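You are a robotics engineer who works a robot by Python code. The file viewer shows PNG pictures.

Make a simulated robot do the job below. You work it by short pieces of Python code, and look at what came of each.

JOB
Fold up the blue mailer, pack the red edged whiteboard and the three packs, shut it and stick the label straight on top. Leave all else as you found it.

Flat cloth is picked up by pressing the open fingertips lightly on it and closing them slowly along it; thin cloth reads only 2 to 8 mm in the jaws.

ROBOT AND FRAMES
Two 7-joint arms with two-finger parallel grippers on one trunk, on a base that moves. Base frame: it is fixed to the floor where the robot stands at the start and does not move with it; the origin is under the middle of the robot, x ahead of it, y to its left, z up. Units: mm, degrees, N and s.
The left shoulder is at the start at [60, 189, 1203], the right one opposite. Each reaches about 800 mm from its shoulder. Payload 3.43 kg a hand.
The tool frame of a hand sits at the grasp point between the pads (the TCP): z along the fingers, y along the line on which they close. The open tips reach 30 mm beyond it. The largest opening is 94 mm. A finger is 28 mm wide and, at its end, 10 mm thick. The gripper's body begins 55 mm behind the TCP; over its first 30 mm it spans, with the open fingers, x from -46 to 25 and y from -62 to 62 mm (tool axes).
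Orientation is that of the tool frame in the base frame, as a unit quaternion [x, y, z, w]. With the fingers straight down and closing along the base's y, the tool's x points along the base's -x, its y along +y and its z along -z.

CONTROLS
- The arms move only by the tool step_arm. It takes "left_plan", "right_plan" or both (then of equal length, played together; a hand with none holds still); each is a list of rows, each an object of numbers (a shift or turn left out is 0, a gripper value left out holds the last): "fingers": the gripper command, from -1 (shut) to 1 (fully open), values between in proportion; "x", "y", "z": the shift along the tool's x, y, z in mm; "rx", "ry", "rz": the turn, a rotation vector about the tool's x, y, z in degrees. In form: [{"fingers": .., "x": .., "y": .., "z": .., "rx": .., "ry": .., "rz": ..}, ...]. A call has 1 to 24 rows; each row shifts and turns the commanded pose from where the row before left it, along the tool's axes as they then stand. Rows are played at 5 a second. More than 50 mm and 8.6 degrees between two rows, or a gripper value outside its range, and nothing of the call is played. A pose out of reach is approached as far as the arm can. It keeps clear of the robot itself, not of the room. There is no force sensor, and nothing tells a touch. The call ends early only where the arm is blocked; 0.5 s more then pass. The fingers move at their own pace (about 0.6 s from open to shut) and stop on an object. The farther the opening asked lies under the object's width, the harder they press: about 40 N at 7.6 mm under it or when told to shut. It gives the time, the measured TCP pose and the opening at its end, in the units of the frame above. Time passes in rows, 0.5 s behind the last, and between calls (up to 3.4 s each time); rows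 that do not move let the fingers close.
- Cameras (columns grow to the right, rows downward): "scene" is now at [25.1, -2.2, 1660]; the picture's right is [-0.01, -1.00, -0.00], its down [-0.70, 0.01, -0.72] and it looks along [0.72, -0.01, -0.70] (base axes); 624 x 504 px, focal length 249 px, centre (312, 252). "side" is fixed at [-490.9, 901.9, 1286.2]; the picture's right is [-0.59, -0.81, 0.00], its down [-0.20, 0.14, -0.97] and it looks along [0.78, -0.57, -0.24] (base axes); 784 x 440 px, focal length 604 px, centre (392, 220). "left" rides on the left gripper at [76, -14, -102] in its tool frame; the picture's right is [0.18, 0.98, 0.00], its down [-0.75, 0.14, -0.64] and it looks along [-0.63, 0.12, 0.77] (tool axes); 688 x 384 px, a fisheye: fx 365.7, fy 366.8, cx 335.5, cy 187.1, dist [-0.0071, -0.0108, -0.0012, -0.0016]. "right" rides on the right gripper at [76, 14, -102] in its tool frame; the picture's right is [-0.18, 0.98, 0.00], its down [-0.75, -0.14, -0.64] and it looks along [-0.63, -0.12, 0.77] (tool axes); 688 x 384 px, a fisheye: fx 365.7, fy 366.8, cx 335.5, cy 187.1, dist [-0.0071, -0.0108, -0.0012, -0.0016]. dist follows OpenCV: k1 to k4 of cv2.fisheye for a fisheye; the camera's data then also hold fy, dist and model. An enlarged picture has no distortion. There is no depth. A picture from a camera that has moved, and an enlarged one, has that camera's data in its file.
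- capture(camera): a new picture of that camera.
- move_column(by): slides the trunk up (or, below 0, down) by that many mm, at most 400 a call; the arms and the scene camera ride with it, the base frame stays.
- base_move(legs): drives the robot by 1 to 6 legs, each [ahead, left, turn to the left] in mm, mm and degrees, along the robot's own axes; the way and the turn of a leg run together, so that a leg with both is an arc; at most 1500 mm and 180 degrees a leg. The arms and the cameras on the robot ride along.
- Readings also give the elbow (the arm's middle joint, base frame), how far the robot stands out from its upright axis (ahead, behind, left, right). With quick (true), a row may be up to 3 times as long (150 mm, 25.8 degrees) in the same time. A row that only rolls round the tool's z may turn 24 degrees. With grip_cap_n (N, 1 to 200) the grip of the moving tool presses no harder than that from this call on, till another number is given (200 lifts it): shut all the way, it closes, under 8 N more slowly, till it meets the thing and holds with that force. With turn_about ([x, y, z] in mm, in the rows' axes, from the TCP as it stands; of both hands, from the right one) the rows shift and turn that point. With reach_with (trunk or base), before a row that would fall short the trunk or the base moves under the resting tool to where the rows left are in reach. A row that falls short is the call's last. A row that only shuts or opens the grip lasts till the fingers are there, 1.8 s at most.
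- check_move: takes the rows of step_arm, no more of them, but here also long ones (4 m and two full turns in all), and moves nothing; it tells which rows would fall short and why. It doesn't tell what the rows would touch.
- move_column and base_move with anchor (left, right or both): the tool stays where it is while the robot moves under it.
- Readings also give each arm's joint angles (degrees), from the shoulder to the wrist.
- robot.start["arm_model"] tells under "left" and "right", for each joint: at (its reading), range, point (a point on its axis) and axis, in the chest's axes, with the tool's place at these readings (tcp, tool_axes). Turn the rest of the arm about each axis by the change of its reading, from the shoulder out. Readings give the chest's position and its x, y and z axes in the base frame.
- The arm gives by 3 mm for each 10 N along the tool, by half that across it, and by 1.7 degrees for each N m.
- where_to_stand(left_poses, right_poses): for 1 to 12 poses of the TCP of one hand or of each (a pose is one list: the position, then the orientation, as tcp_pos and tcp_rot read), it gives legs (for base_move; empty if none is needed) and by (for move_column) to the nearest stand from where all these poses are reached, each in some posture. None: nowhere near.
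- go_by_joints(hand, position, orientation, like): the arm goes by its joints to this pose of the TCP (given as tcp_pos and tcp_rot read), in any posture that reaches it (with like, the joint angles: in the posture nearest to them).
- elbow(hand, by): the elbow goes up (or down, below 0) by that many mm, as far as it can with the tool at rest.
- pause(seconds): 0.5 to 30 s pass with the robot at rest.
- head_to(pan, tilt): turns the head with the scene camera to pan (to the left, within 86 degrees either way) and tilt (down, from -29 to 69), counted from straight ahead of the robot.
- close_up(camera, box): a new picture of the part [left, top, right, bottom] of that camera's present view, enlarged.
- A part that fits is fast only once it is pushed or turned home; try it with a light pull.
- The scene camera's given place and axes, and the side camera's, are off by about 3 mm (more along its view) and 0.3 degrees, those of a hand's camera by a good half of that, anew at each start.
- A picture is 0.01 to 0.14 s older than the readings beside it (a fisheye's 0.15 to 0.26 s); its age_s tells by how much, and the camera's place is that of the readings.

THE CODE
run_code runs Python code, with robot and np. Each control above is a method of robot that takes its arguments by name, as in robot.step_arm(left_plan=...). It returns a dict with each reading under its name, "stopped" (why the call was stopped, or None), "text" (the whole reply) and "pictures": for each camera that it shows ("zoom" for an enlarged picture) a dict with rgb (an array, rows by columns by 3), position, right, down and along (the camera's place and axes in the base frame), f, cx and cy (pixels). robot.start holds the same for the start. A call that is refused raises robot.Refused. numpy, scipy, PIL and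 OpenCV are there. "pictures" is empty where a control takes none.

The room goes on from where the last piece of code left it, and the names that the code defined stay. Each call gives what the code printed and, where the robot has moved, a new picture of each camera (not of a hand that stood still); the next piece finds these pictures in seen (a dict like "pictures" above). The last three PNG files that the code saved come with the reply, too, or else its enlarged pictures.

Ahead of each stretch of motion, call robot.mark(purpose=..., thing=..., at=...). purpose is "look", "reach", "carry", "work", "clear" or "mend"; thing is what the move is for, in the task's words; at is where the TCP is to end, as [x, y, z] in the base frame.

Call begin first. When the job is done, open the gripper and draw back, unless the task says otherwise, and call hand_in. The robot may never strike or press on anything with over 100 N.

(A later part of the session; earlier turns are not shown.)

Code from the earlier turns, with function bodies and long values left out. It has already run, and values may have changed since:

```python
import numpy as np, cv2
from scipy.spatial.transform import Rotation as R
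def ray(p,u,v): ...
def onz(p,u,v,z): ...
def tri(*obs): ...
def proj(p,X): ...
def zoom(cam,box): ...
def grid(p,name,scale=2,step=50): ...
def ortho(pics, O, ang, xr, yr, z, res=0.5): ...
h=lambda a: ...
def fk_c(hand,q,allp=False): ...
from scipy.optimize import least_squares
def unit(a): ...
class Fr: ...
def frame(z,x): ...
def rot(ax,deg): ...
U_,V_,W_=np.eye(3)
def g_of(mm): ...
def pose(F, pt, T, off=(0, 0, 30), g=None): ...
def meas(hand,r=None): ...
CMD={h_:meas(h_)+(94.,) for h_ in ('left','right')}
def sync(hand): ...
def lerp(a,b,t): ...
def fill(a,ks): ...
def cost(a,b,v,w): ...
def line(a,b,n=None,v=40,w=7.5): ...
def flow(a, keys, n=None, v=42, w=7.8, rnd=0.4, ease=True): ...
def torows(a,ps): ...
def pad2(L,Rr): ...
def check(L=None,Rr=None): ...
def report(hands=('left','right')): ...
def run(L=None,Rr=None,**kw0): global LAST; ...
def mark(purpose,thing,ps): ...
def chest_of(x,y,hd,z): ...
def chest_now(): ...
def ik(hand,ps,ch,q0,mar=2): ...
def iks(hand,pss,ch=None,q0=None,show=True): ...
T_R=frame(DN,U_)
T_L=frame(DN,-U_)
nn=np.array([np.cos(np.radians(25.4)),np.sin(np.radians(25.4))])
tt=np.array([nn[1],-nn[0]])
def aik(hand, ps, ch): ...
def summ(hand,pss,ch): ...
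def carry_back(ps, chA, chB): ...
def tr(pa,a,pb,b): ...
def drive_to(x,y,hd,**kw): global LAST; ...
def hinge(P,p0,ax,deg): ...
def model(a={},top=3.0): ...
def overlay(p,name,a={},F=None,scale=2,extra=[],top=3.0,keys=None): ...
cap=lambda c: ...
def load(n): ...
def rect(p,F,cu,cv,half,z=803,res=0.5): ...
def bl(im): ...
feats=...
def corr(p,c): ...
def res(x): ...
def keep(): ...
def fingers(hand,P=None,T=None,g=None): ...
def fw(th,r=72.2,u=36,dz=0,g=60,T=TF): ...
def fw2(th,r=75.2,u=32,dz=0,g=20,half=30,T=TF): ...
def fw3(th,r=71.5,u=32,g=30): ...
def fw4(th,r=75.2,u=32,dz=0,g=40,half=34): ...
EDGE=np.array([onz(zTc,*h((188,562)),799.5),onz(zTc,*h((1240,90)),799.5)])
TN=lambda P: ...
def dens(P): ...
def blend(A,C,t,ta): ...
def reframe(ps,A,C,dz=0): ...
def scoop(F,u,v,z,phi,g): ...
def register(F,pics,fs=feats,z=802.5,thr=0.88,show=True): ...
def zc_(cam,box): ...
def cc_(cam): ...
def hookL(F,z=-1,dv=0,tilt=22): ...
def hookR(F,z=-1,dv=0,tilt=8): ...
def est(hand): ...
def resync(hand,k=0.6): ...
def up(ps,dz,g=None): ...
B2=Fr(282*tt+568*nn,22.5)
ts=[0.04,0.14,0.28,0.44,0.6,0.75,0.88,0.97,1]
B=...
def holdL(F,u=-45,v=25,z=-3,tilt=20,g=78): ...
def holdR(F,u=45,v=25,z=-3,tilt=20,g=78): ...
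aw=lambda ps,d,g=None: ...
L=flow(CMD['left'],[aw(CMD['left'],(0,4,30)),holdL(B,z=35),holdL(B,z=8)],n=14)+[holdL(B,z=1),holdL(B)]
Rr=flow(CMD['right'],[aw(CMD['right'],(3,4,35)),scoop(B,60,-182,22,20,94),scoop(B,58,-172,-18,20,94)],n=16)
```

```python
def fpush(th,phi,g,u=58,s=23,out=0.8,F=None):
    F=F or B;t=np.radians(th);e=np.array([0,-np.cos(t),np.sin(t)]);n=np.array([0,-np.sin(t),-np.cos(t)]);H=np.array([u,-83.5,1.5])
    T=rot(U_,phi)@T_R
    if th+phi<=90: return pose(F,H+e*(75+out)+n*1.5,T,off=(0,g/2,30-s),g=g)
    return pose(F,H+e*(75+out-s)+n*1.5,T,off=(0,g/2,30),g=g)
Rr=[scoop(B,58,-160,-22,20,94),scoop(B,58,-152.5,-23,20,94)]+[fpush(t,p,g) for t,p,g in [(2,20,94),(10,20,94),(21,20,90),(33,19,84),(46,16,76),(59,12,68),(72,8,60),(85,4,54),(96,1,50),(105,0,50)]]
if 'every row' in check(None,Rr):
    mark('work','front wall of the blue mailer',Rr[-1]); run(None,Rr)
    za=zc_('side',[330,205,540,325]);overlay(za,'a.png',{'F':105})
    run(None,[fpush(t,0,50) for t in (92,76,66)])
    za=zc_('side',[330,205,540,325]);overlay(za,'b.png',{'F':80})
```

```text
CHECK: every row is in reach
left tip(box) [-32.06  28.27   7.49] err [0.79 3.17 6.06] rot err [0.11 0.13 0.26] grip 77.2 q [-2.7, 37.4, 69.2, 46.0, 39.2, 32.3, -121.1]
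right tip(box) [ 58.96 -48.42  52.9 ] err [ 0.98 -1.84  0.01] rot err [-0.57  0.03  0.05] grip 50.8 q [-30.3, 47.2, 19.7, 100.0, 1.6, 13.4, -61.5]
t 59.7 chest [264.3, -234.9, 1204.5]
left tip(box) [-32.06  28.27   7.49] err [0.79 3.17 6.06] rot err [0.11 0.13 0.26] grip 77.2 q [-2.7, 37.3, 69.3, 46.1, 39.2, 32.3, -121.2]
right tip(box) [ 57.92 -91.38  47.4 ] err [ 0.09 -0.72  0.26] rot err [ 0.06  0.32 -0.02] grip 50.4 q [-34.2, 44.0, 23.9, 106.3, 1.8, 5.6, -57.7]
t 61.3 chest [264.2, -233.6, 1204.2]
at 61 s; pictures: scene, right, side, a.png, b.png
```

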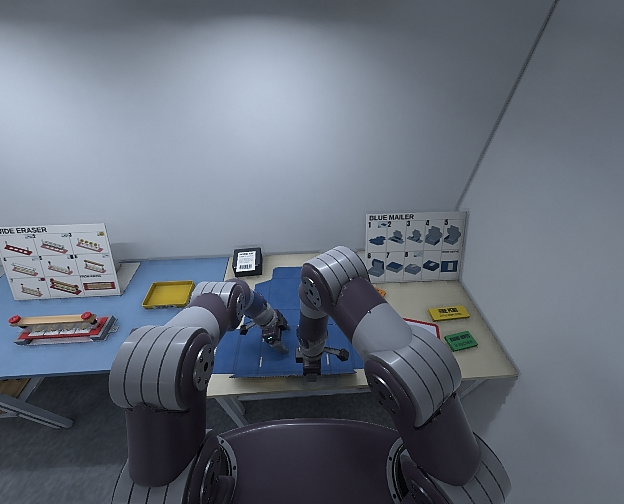

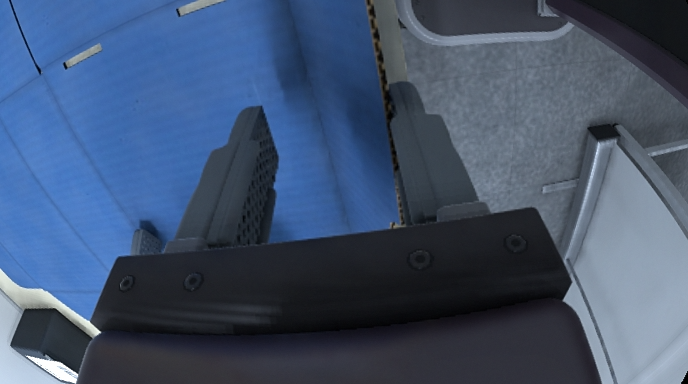

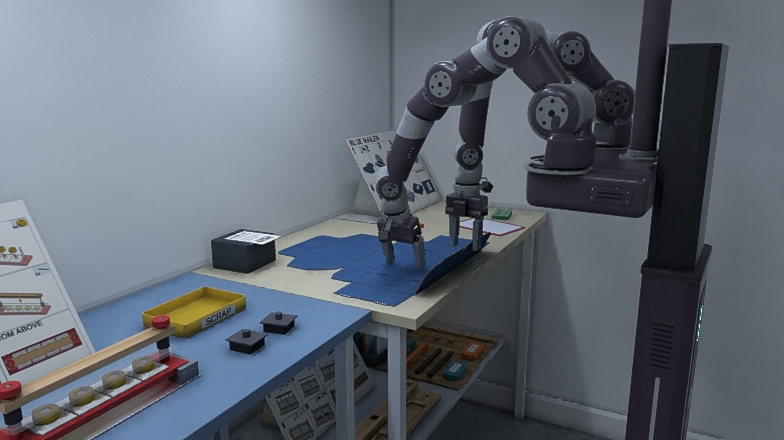

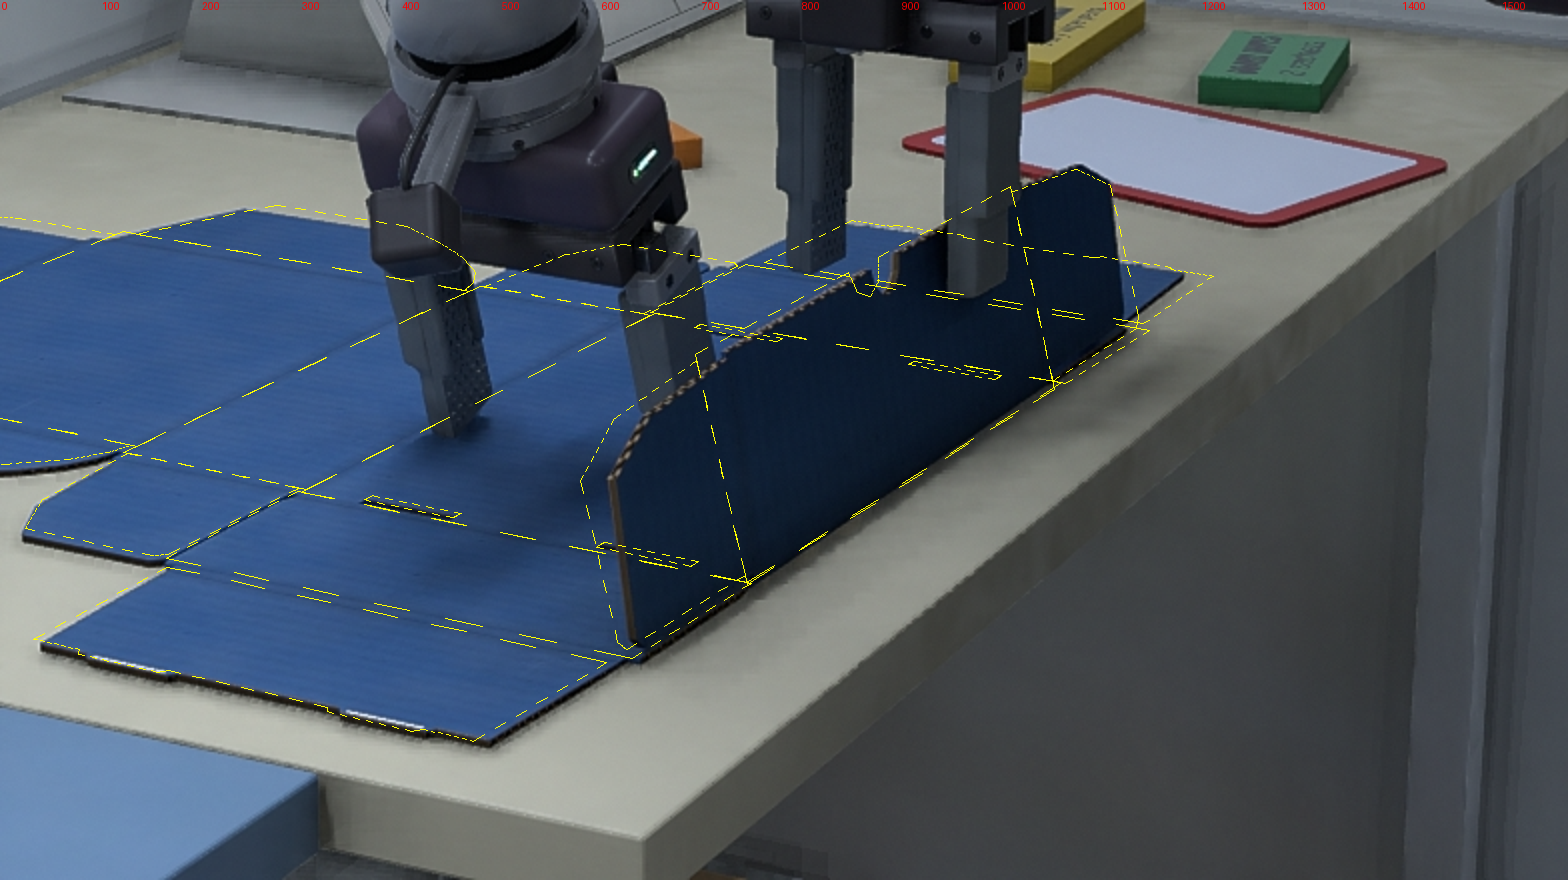

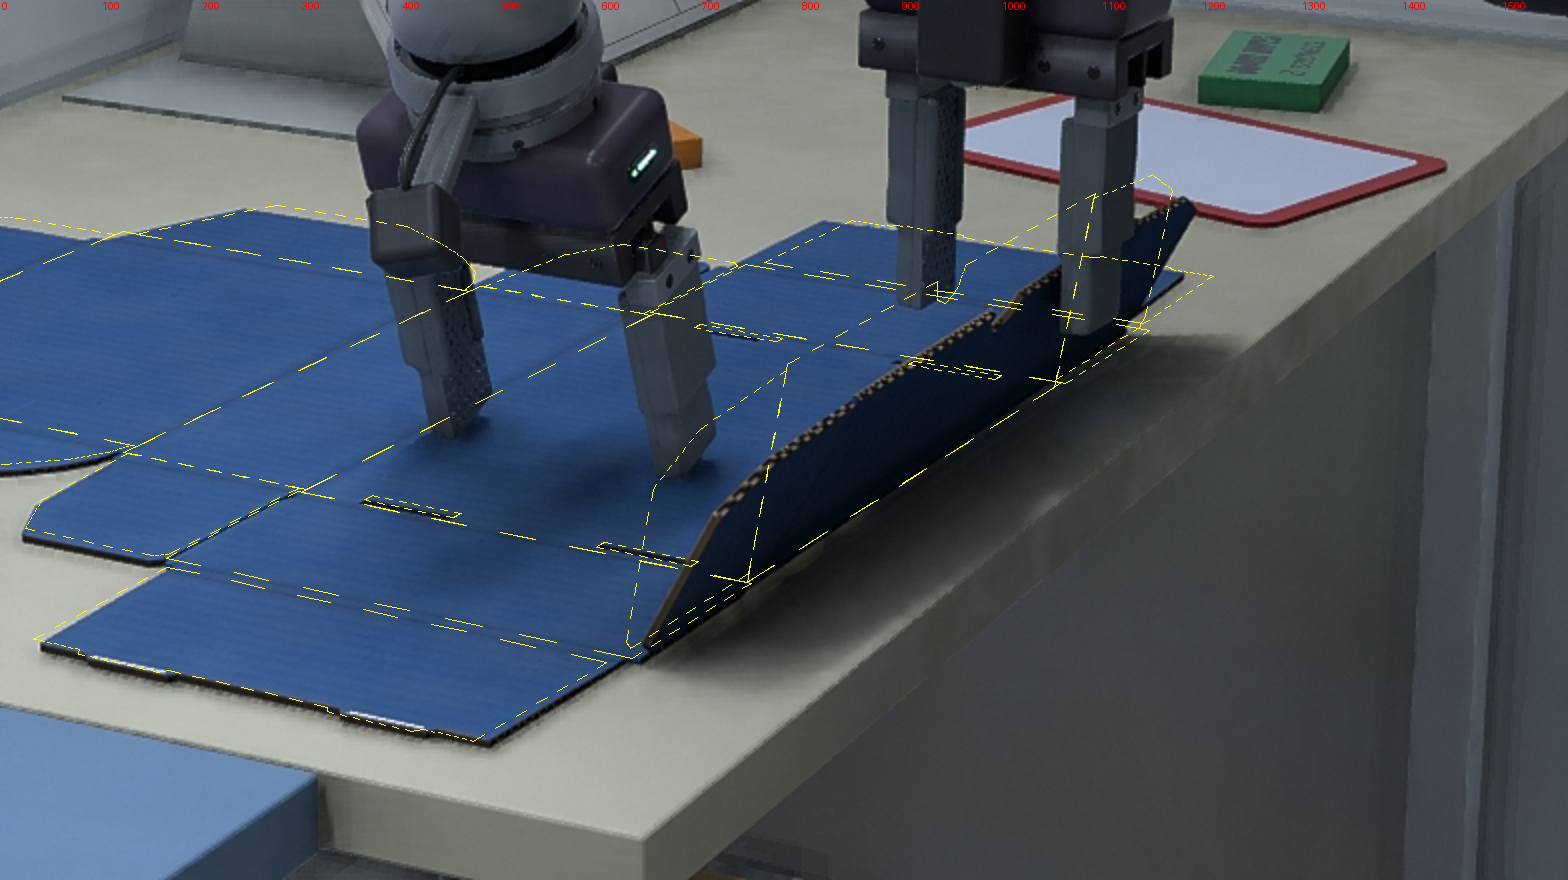

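```python
zs=zc_('scene',[200,240,420,420]);fb=[f for f in feats if f[1]>-90 and f!=(200,-83)]
B=register(B,[zs,zc_('side',[275,205,505,330])],fb);print(B.O,B.ang)
Rr=[fpush(56,4,50,u=52),fpush(46,8,46,u=44),fpush(38,10,42,u=38),fpush(36,10,40,u=36)]
hl=holdL(B,u=-42,v=39,z=-5,g=58)
L=[CMD['left'],up(CMD['left'],5),lerp(up(CMD['left'],12),up(hl,14,58),0.3),up(hl,13,58),up(hl,6,58),hl]
if 'every row' in check(L,Rr):
    mark('reach','blue mailer',hl); run(L,Rr)
    zs=zc_('scene',[200,240,420,420]);B=register(B,[zs,zc_('side',[275,205,505,330])],fb);print(B.O,B.ang)
    za=zc_('side',[330,205,540,325]);overlay(za,'a.png',{'F':50})
```

```text
shift [-1.55  3.79  1.44] [(np.float64(0.0), 5, array([-1.3, -0.4])), (np.float64(1.0), 9, array([0.6, 0.2]))]
[640.58 -17.41 800.  ] 23.72335326145632
Traceback (most recent call last):
  File "code39", line 6, in <module>
    L=[CMD['left'],up(CMD['left'],5),lerp(up(CMD['left'],12),up(hl,14,58),0.3),up(hl,13,58),up(hl,6,58),hl]
                                     ~~~~^^^^^^^^^^^^^^^^^^^^^^^^^^^^^^^^^^^^^
  File "code10", line 32, in lerp
    return (a[0]+(b[0]-a[0])*t,a[1]@R.from_rotvec(rv*t).as_matrix(),a[2]+(gb-a[2])*t)
                                                                          ~~^~~~~
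TypeError: unsupported operand type(s) for -: 'int' and 'NoneType'
at 61 s; pictures: 109_zoom.png, 110_zoom.png
```

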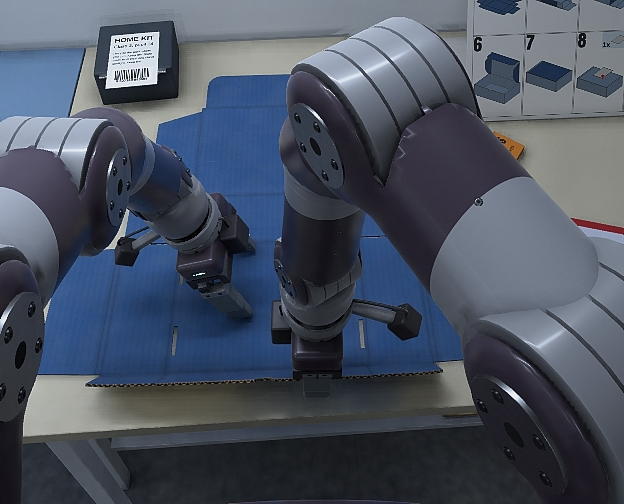

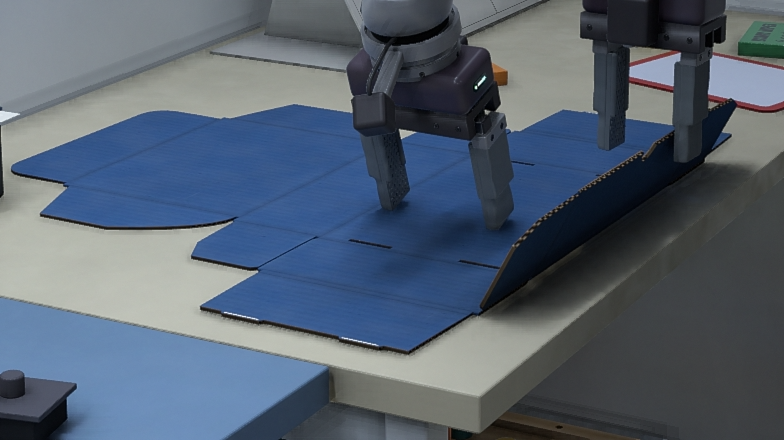

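```python
def up(ps,dz,g=None): return (ps[0]+np.array([0,0,dz]),ps[1],ps[2] if g is None else g)
aw=lambda ps,d,g=None:(ps[0]+B.d(d),ps[1],ps[2] if g is None else g)
Rr=[fpush(56,4,62,u=54),fpush(48,7,70,u=48),fpush(42,9,70,u=42),fpush(40,10,70,u=38)]
hl=holdL(B,u=-42,v=39,z=-5,g=58)
L=[CMD['left'],up(CMD['left'],5),lerp(up(CMD['left'],12),up(hl,14,58),0.3),up(hl,13,58),up(hl,6,58),hl]
if 'every row' in check(L,Rr):
    mark('reach','blue mailer',hl); run(L,Rr)
    zs=zc_('scene',[200,240,420,420]);B=register(B,[zs,zc_('side',[275,205,505,330])],fb);print(B.O,B.ang)
    za=zc_('side',[330,205,540,325]);overlay(za,'a.png',{'F':50})
```

```text
CHECK: every row is in reach
left tip(box) [-27.27  38.66   8.6 ] err [ 2.53 -0.32  9.16] rot err [-0.01  0.03 -0.11] grip 57.8 q [-2.7, 40.6, 66.1, 44.1, 38.0, 33.7, -118.5]
right tip(box) [  37.51 -104.97   31.95] err [-0.56 -0.87 -0.55] rot err [-0.07 -0.06 -0.37] grip 70.3 q [-42.5, 18.2, 73.6, 73.7, -43.1, 9.7, -6.5]
t 63.5 chest [263.8, -235.6, 1205.8]
shift [-0.01  0.61  0.03] [(np.float64(0.0), 7, array([-1.3, -0.9])), (np.float64(1.0), 11, array([1. , 0.5]))]
[641.13 -17.16 800.  ] 23.758070009288282
at 64 s; pictures: scene, right, left, side, a.png
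```

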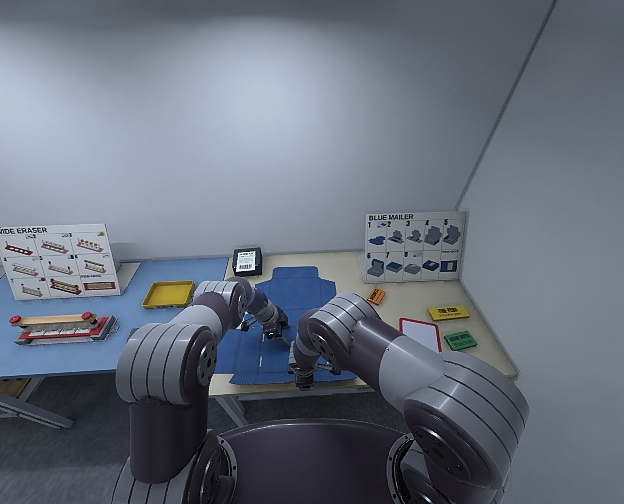

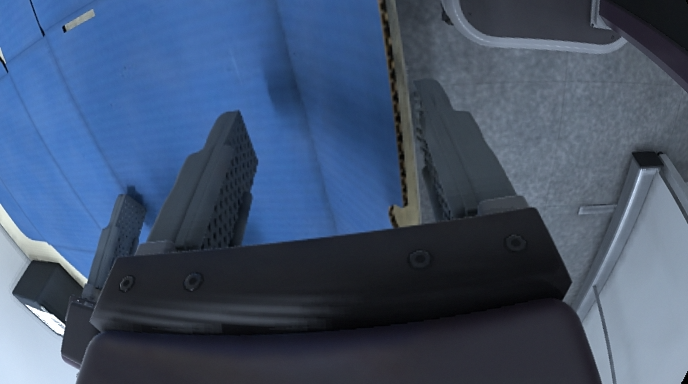

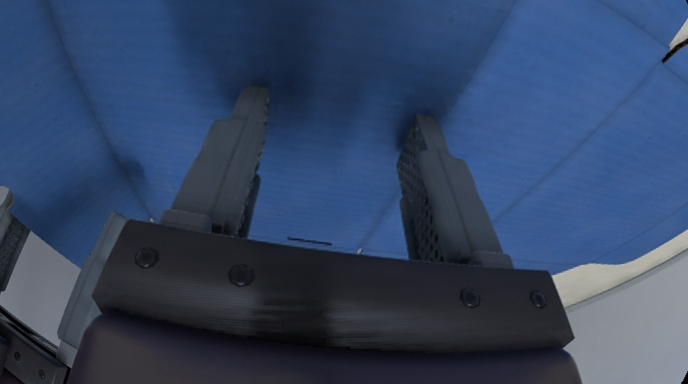

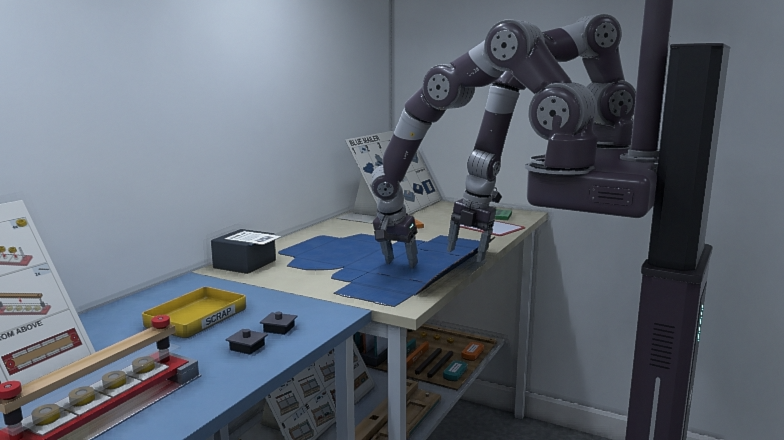

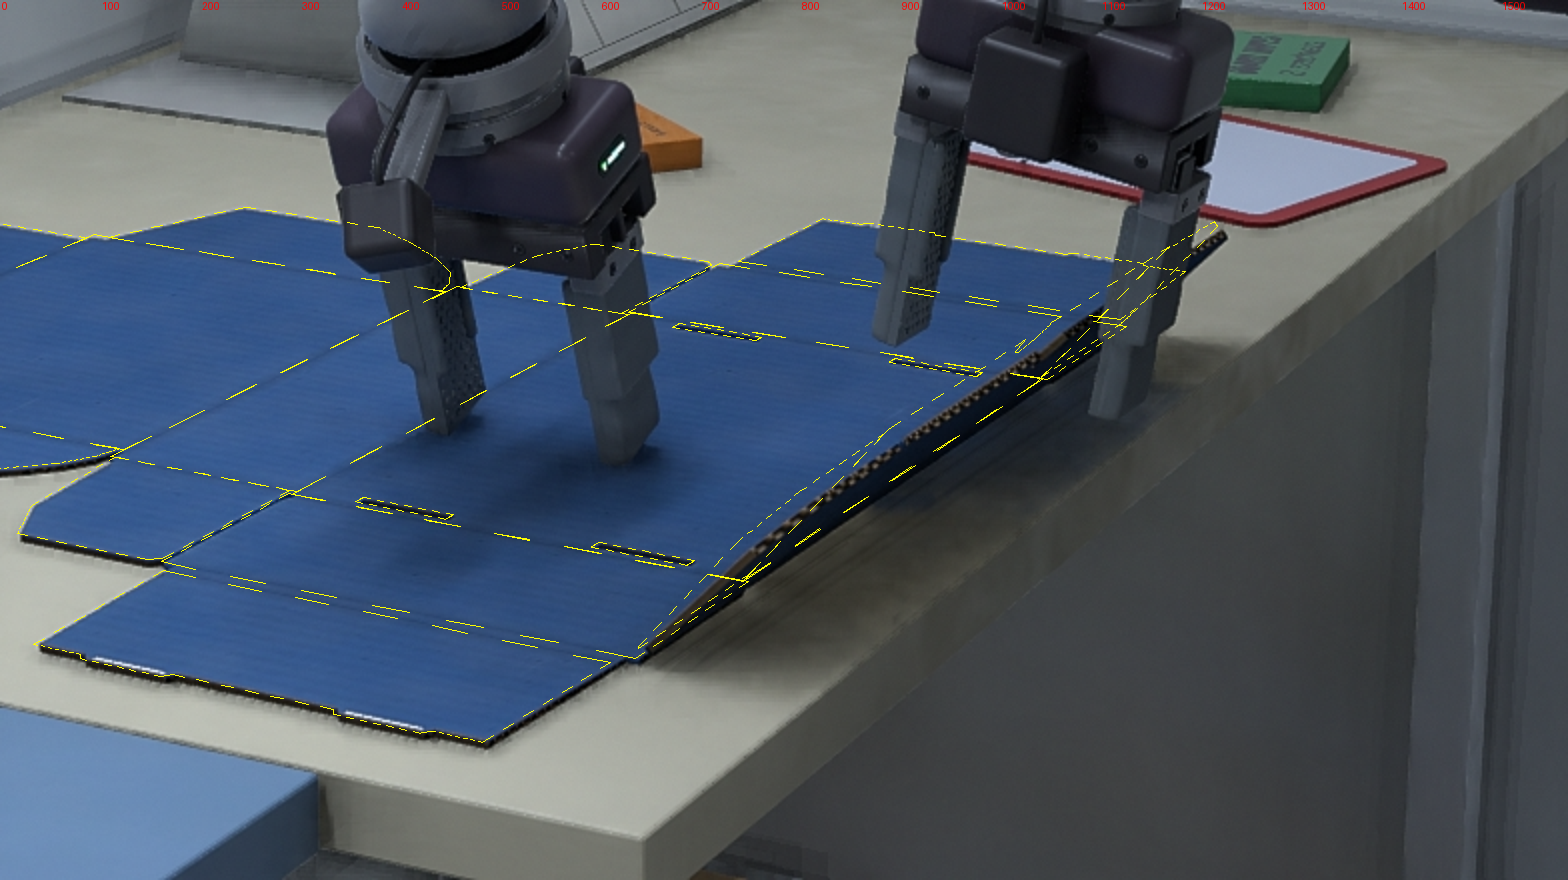

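```python
def fit_ang(p,px,key,name,a={},rng=(-10,190),edge=None,top=1.5,F=None):
    F=F or B;best=[]
    for t in np.arange(rng[0],rng[1],0.5):
        P=model({**a,name:t},top)[key];S=P[[edge]] if np.isscalar(edge) else P[edge[0]]+np.linspace(0,1,200)[:,None]*(P[edge[1]]-P[edge[0]])
        best.append((np.linalg.norm(proj(p,F.p(S))-np.array(px),axis=1).min(),t))
    return min(best)
print(fit_ang(za,(1226/2,235/2),'eFR','F',edge=3),fit_ang(za,(850/2,484/2),'F','F',edge=(7,8),rng=(20,70)))
Rr=[fpush(t,p,g,u=38,out=1.5) for t,p,g in [(48,10,66),(62,8,56),(78,5,46),(94,2,38),(110,0,33),(125,0,32),(138,0,32),(147,0,32),(151,0,32)]]
Rb=[fpush(t,0,g,u=38,out=1.5) for t,g in [(144,32),(128,34),(110,40),(92,48),(78,54),(70,56)]]
if 'every row' in check(None,Rr+Rb):
    mark('work','front wall of the blue mailer',Rr[-1]); run(None,Rr)
    za=zc_('side',[330,205,540,325]);overlay(za,'a.png',{'F':150},top=1.5)
    run(None,Rb)
    zb=zc_('side',[330,205,540,325]);overlay(zb,'b.png',{'F':90},top=1.5)
```

```text
(np.float64(0.29385536893051883), np.float64(47.0)) (np.float64(32.90980935653113), np.float64(47.5))
CHECK: every row is in reach
left tip(box) [-27.54  38.56   8.7 ] err [2.24 0.03 9.26] rot err [0.21 0.06 0.1 ] grip 58.0 q [-2.7, 40.8, 66.0, 43.9, 38.1, 33.6, -118.4]
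right tip(box) [ 36.91 -24.36  32.51] err [-1.08 -2.28  3.75] rot err [-1.24  0.01 -0.09] grip 34.0 q [-30.8, 52.8, 21.9, 85.7, 1.9, 20.9, -62.6]
t 65.8 chest [261.9, -236.2, 1205.0]
left tip(box) [-27.48  38.53   8.6 ] err [2.28 0.12 9.16] rot err [-0.06  0.03  0.15] grip 58.0 q [-2.7, 40.4, 66.2, 44.2, 38.1, 33.6, -118.5]
right tip(box) [ 38.15 -81.98  50.9 ] err [0.21 0.99 1.03] rot err [ 0.19  0.13 -0.09] grip 56.2 q [-35.7, 42.4, 27.9, 98.4, 0.4, 11.2, -56.3]
t 68.7 chest [265.6, -234.5, 1204.6]
at 69 s; pictures: scene, right, side, a.png, b.png
```

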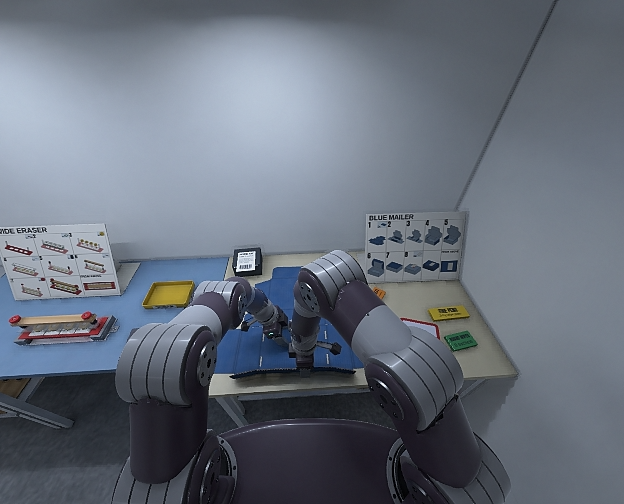

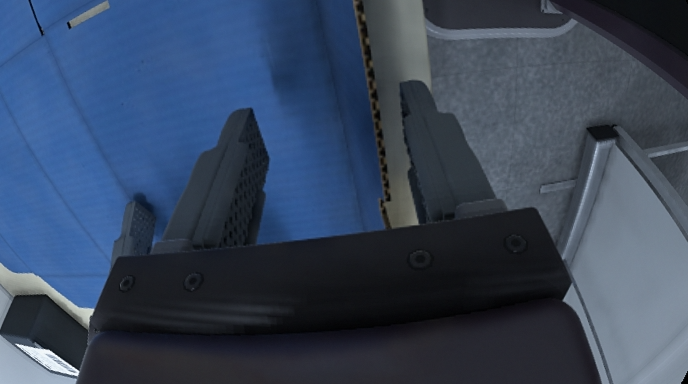

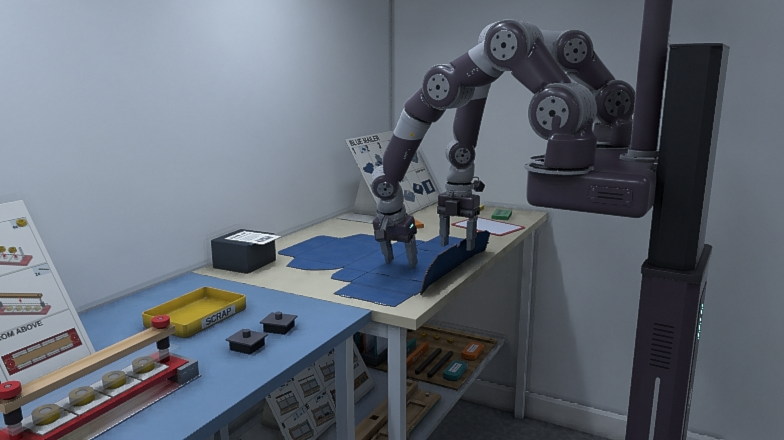

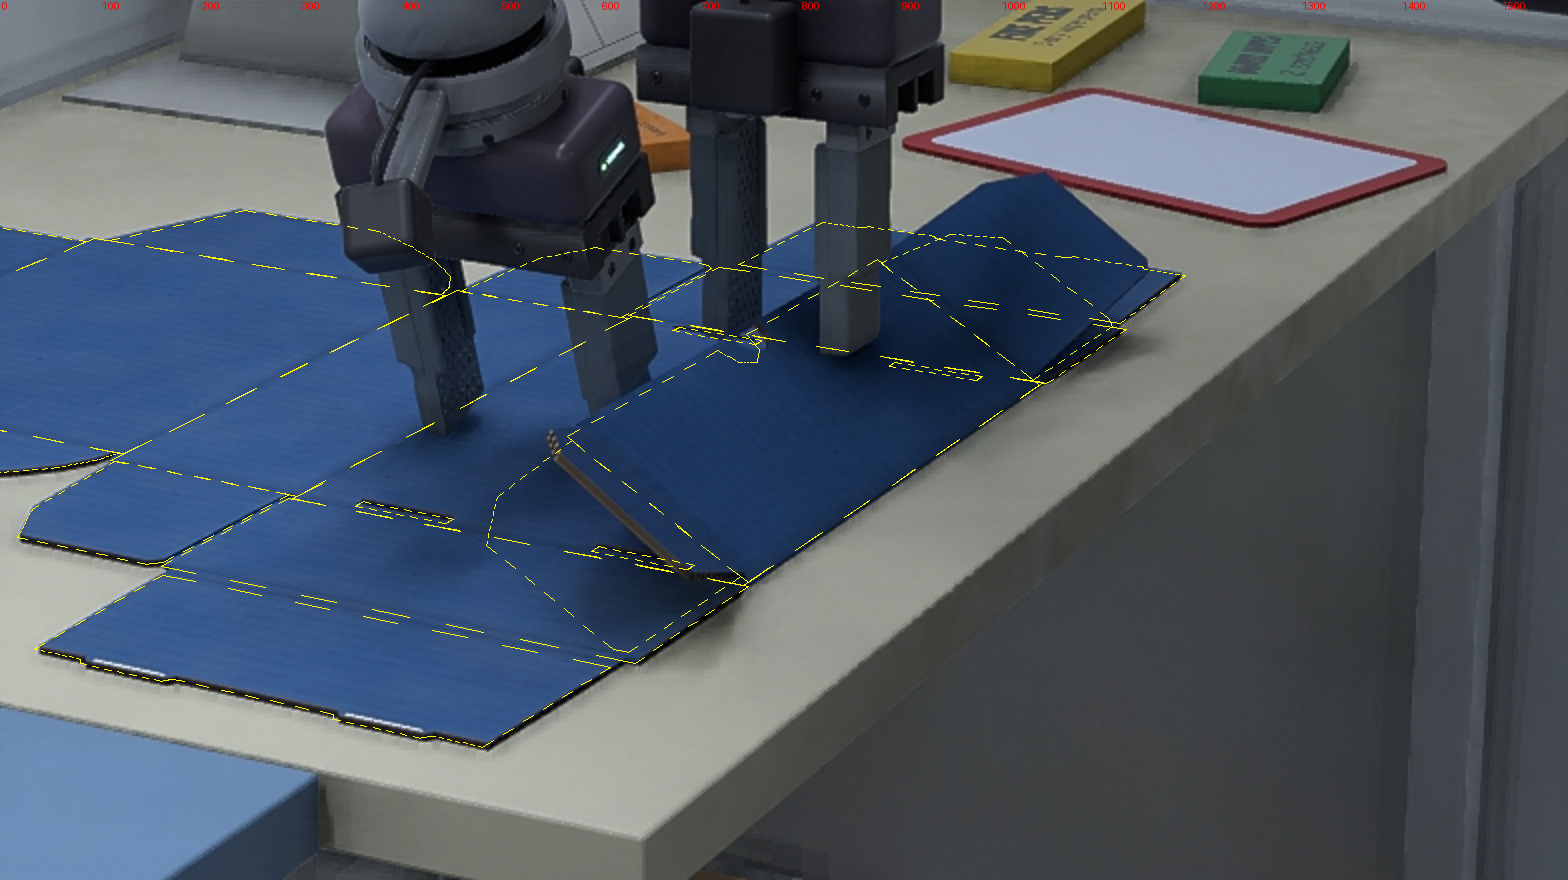

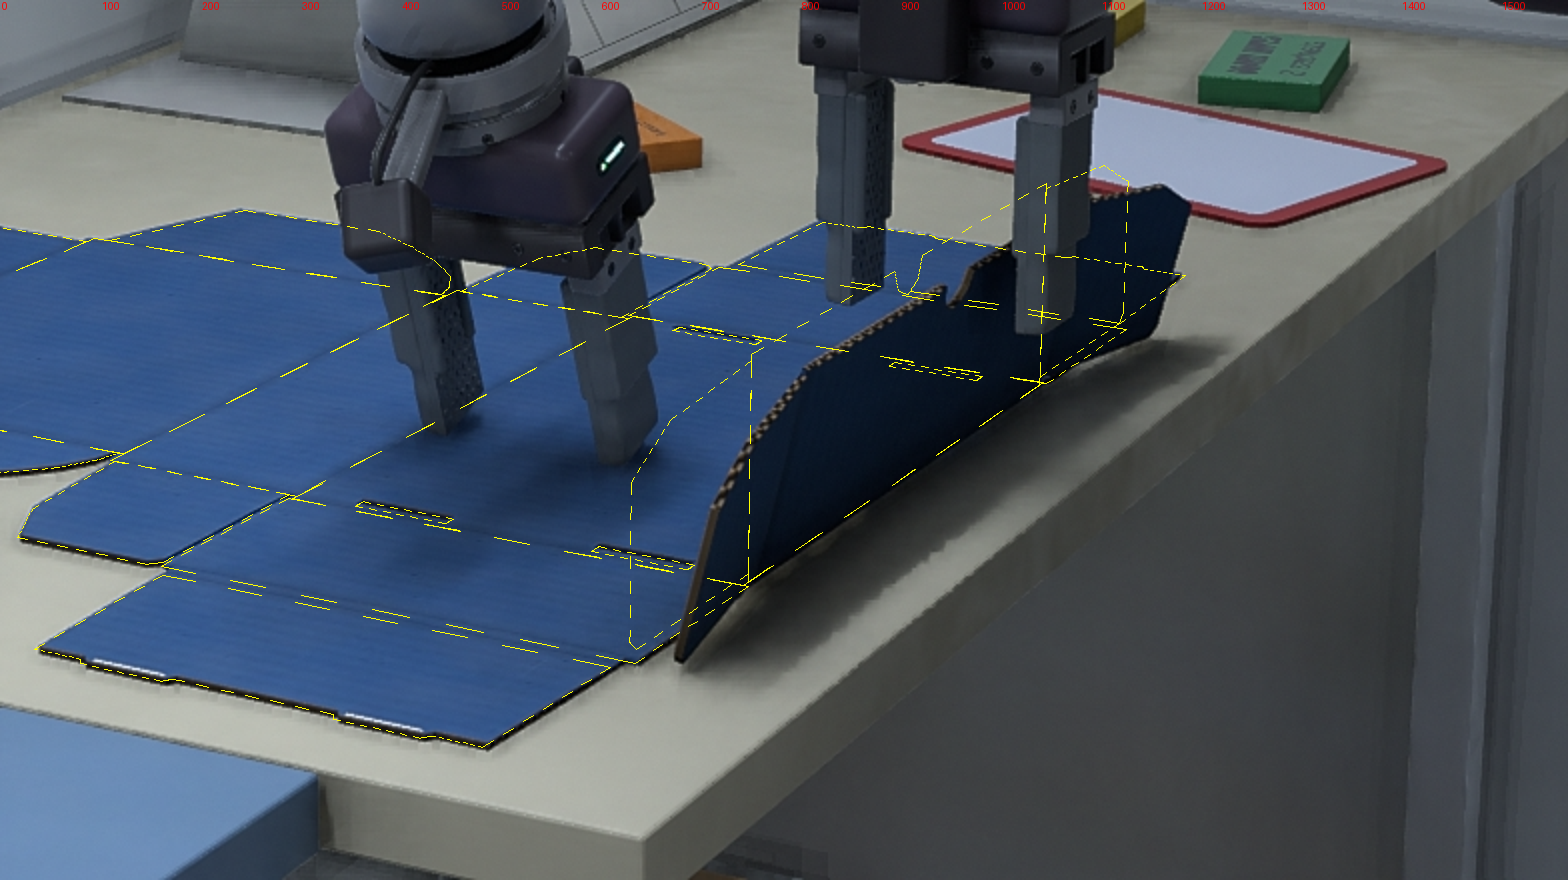

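```python
def fitm(obs,names,a0,fixed={},F=None,top=1.5):
    # obs: (picture,(px,py) at scale 2,key,vertex or (i,j) edge)
    F=F or B
    def f(x):
        m=model({**fixed,**dict(zip(names,x))},top);r=[]
        for p,px,k,e in obs:
            px=np.array(px)/2
            if np.isscalar(e): r+=list(proj(p,F.p(m[k][e]))[0]-px)
            else:
                uv=proj(p,F.p(m[k][e[0]]+np.linspace(-.05,1.05,400)[:,None]*(m[k][e[1]]-m[k][e[0]])));i=np.argmin(np.linalg.norm(uv-px,axis=1));i=min(i,398)
                d=unit(uv[i+1]-uv[i]);r.append(float(d[0]*(px-uv[i])[1]-d[1]*(px-uv[i])[0]))
        return r
    s_=least_squares(f,a0,diff_step=1e-3,x_scale=10);print(dict(zip(names,s_.x.round(1))),np.round(s_.fun,1));return dict(zip(names,s_.x))
fitm([(zb,(944,288),'F',7),(zb,(714,508),'eFL',3),(zb,(1189,204),'eFR',3)],['F','eFL','eFR'],[75,-15,-15])
fitm([(za,(556,455),'eFL',3),(za,(1046,174),'eFR',3),(za,(700,368),'F',(7,8))],['F','eFL','eFR'],[145,-25,-25])
zs=zc_('scene',[200,290,420,420]);overlay(zs,'a.png',{'F':76,'eFL':-13,'eFR':-13},top=1.5)
```

```text
{'F': np.float64(76.2), 'eFL': np.float64(-9.7), 'eFR': np.float64(-8.2)} [ 0.3 -1.5 -0.6  1.6  0.4 -0.9]
{'F': np.float64(148.4), 'eFL': np.float64(-25.4), 'eFR': np.float64(-24.8)} [-1.6 -1.3 -1.7 -0.9 -4.3]
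at 69 s; pictures: a.png
```

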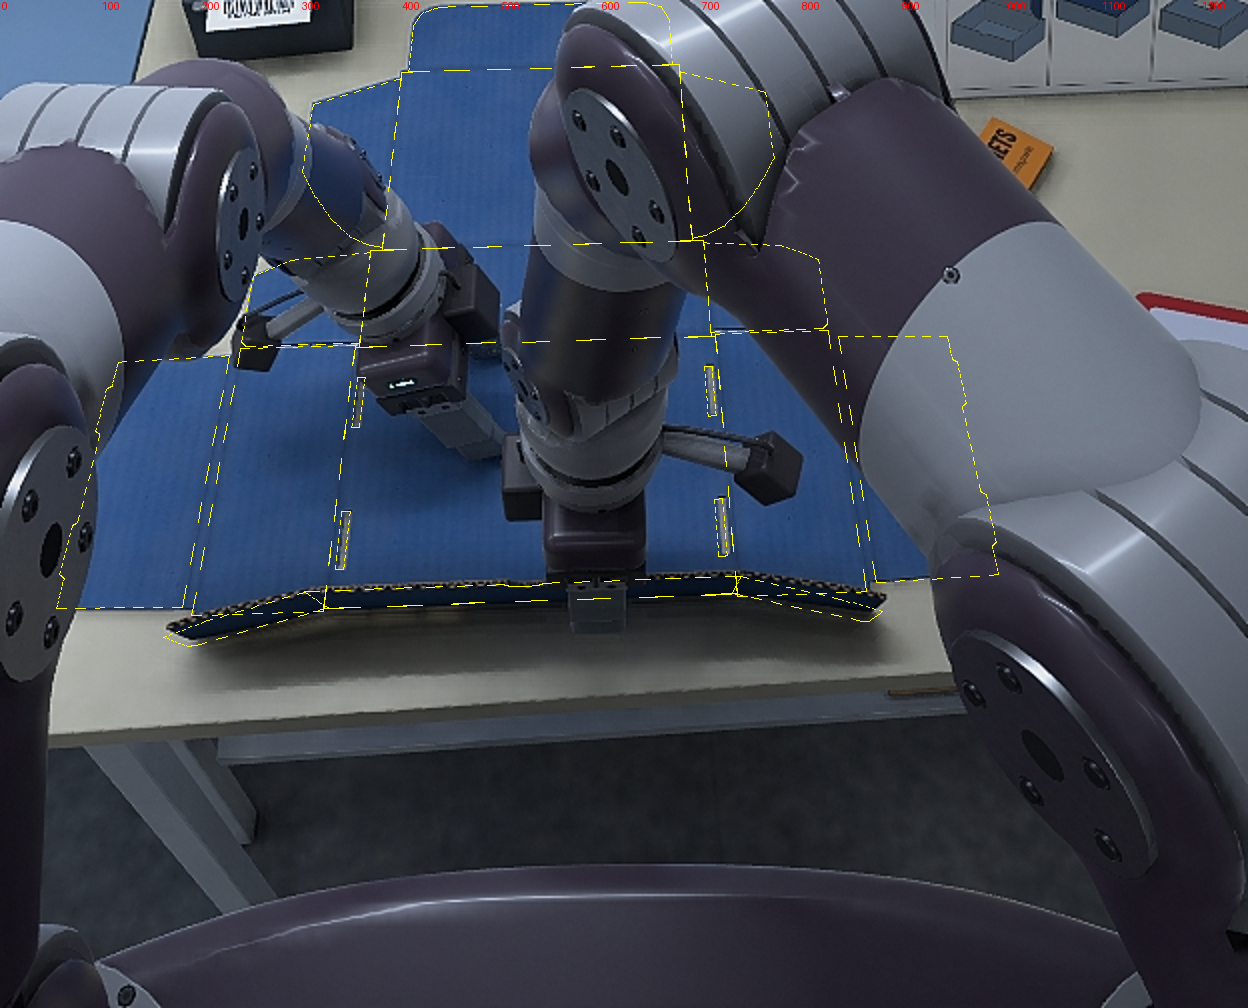

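```python
def earpose(s,al,h=36,rho=47,g=None,th=80,back=0,F=None):
    # far finger as a peg on the outer face of the front ear (s=+1 right); wall frame: a along s*u, b inward normal, h up the wall
    F=F or B;a=np.radians(al);t=np.radians(th)
    eh=np.array([0,-np.cos(t),np.sin(t)]);eb=np.array([0,np.sin(t),np.cos(t)]);ea=np.array([s,0,0.])
    n=np.array([-np.sin(a),np.cos(a)]);sup=np.array([-13,6*np.clip((90-al)/15,-1,1)])
    c=rho*np.array([np.cos(a),np.sin(a)])-(1.5+back)*n-sup;padb=c[1]-6
    if g is None: g=56 if al<100 else min(56,padb+2)
    T=rot(U_,90-th)@(T_R if s>0 else T_L)
    return pose(F,np.array([s*117.5,-83.5,1.5])+ea*c[0]+eb*padb+eh*h,T,off=(0,-s*g/2,30),g=g)
st=earpose(1,-24)
Rr=flow(CMD['right'],[up(CMD['right'],42),up(earpose(1,-24,h=36),52),st],v=36,rnd=0.35)
Rw=[earpose(1,a) for a in (-8,14,38,62,86,110,132,150,162,168)]
Rb=[earpose(1,a) for a in (156,134,110,88,72)]+[earpose(1,66,h=60)]
for ps in (st,Rw[4],Rw[-1]): print(B.inv(ps[0]),ps[2])
if 'every row' in check(None,Rr+Rw+Rb):
    mark('reach','right front ear of the blue mailer',st); run(None,Rr,grip_cap_n=14)
    mark('work','right front ear of the blue mailer',Rw[-1]); run(None,Rw)
    za=zc_('side',[350,195,540,315]);overlay(za,'a.png',{'F':80,'eFR':168,'eFL':-9},top=1.5,keys=['F','eFR','base'])
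    run(None,Rb)
    zb=zc_('side',[350,195,540,315]);overlay(zb,'b.png',{'F':76,'eFR':85,'eFL':-9},top=1.5,keys=['F','eFR','base'])
```

```text
[ 172.83 -154.53   55.99] 56
[135.27 -83.95  68.44] 56
[ 84.84 -90.41  67.3 ] 13.239070869535396
CHECK: every row is in reach
left tip(box) [-27.52  38.57   8.59] err [2.28 0.12 9.16] rot err [0.05 0.1  0.07] grip 58.0 q [-2.7, 39.7, 66.2, 44.7, 37.8, 33.7, -118.2]
right tip(box) [ 172.45 -149.33   25.63] err [-0.37  0.14 -0.79] rot err [-0.29  0.05 -0.24] grip 56.2 q [-20.9, -3.2, 93.6, 86.2, -150.4, 6.6, 79.7]
t 72.2 chest [264.9, -234.7, 1201.4]
left tip(box) [-27.46  38.61   8.61] err [2.28 0.12 9.16] rot err [ 0.1  -0.01  0.17] grip 58.0 q [-2.7, 39.7, 66.3, 44.7, 37.9, 33.7, -118.3]
right tip(box) [ 84.54 -85.31  37.56] err [-0.41 -0.11 -0.2 ] rot err [-0.01 -0.19 -0.1 ] grip 24.3 q [-33.1, 29.2, 50.2, 96.2, -126.6, 6.6, 67.9]
t 75.5 chest [265.0, -234.3, 1201.4]
left tip(box) [-27.47  38.66   8.59] err [2.32 0.21 9.16] rot err [0.05 0.1  0.07] grip 58.0 q [-2.7, 39.7, 66.2, 44.7, 37.9, 33.7, -118.2]
right tip(box) [151.2  -90.95  59.27] err [ 0.31  0.6  -1.74] rot err [ 0.15  0.19 -0.07] grip 56.4 q [-21.1, 12.6, 65.1, 96.1, -135.0, 4.6, 64.4]
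t 77.3 chest [265.0, -234.6, 1201.4]
at 77 s; pictures: scene, right, side, a.png, b.png
```

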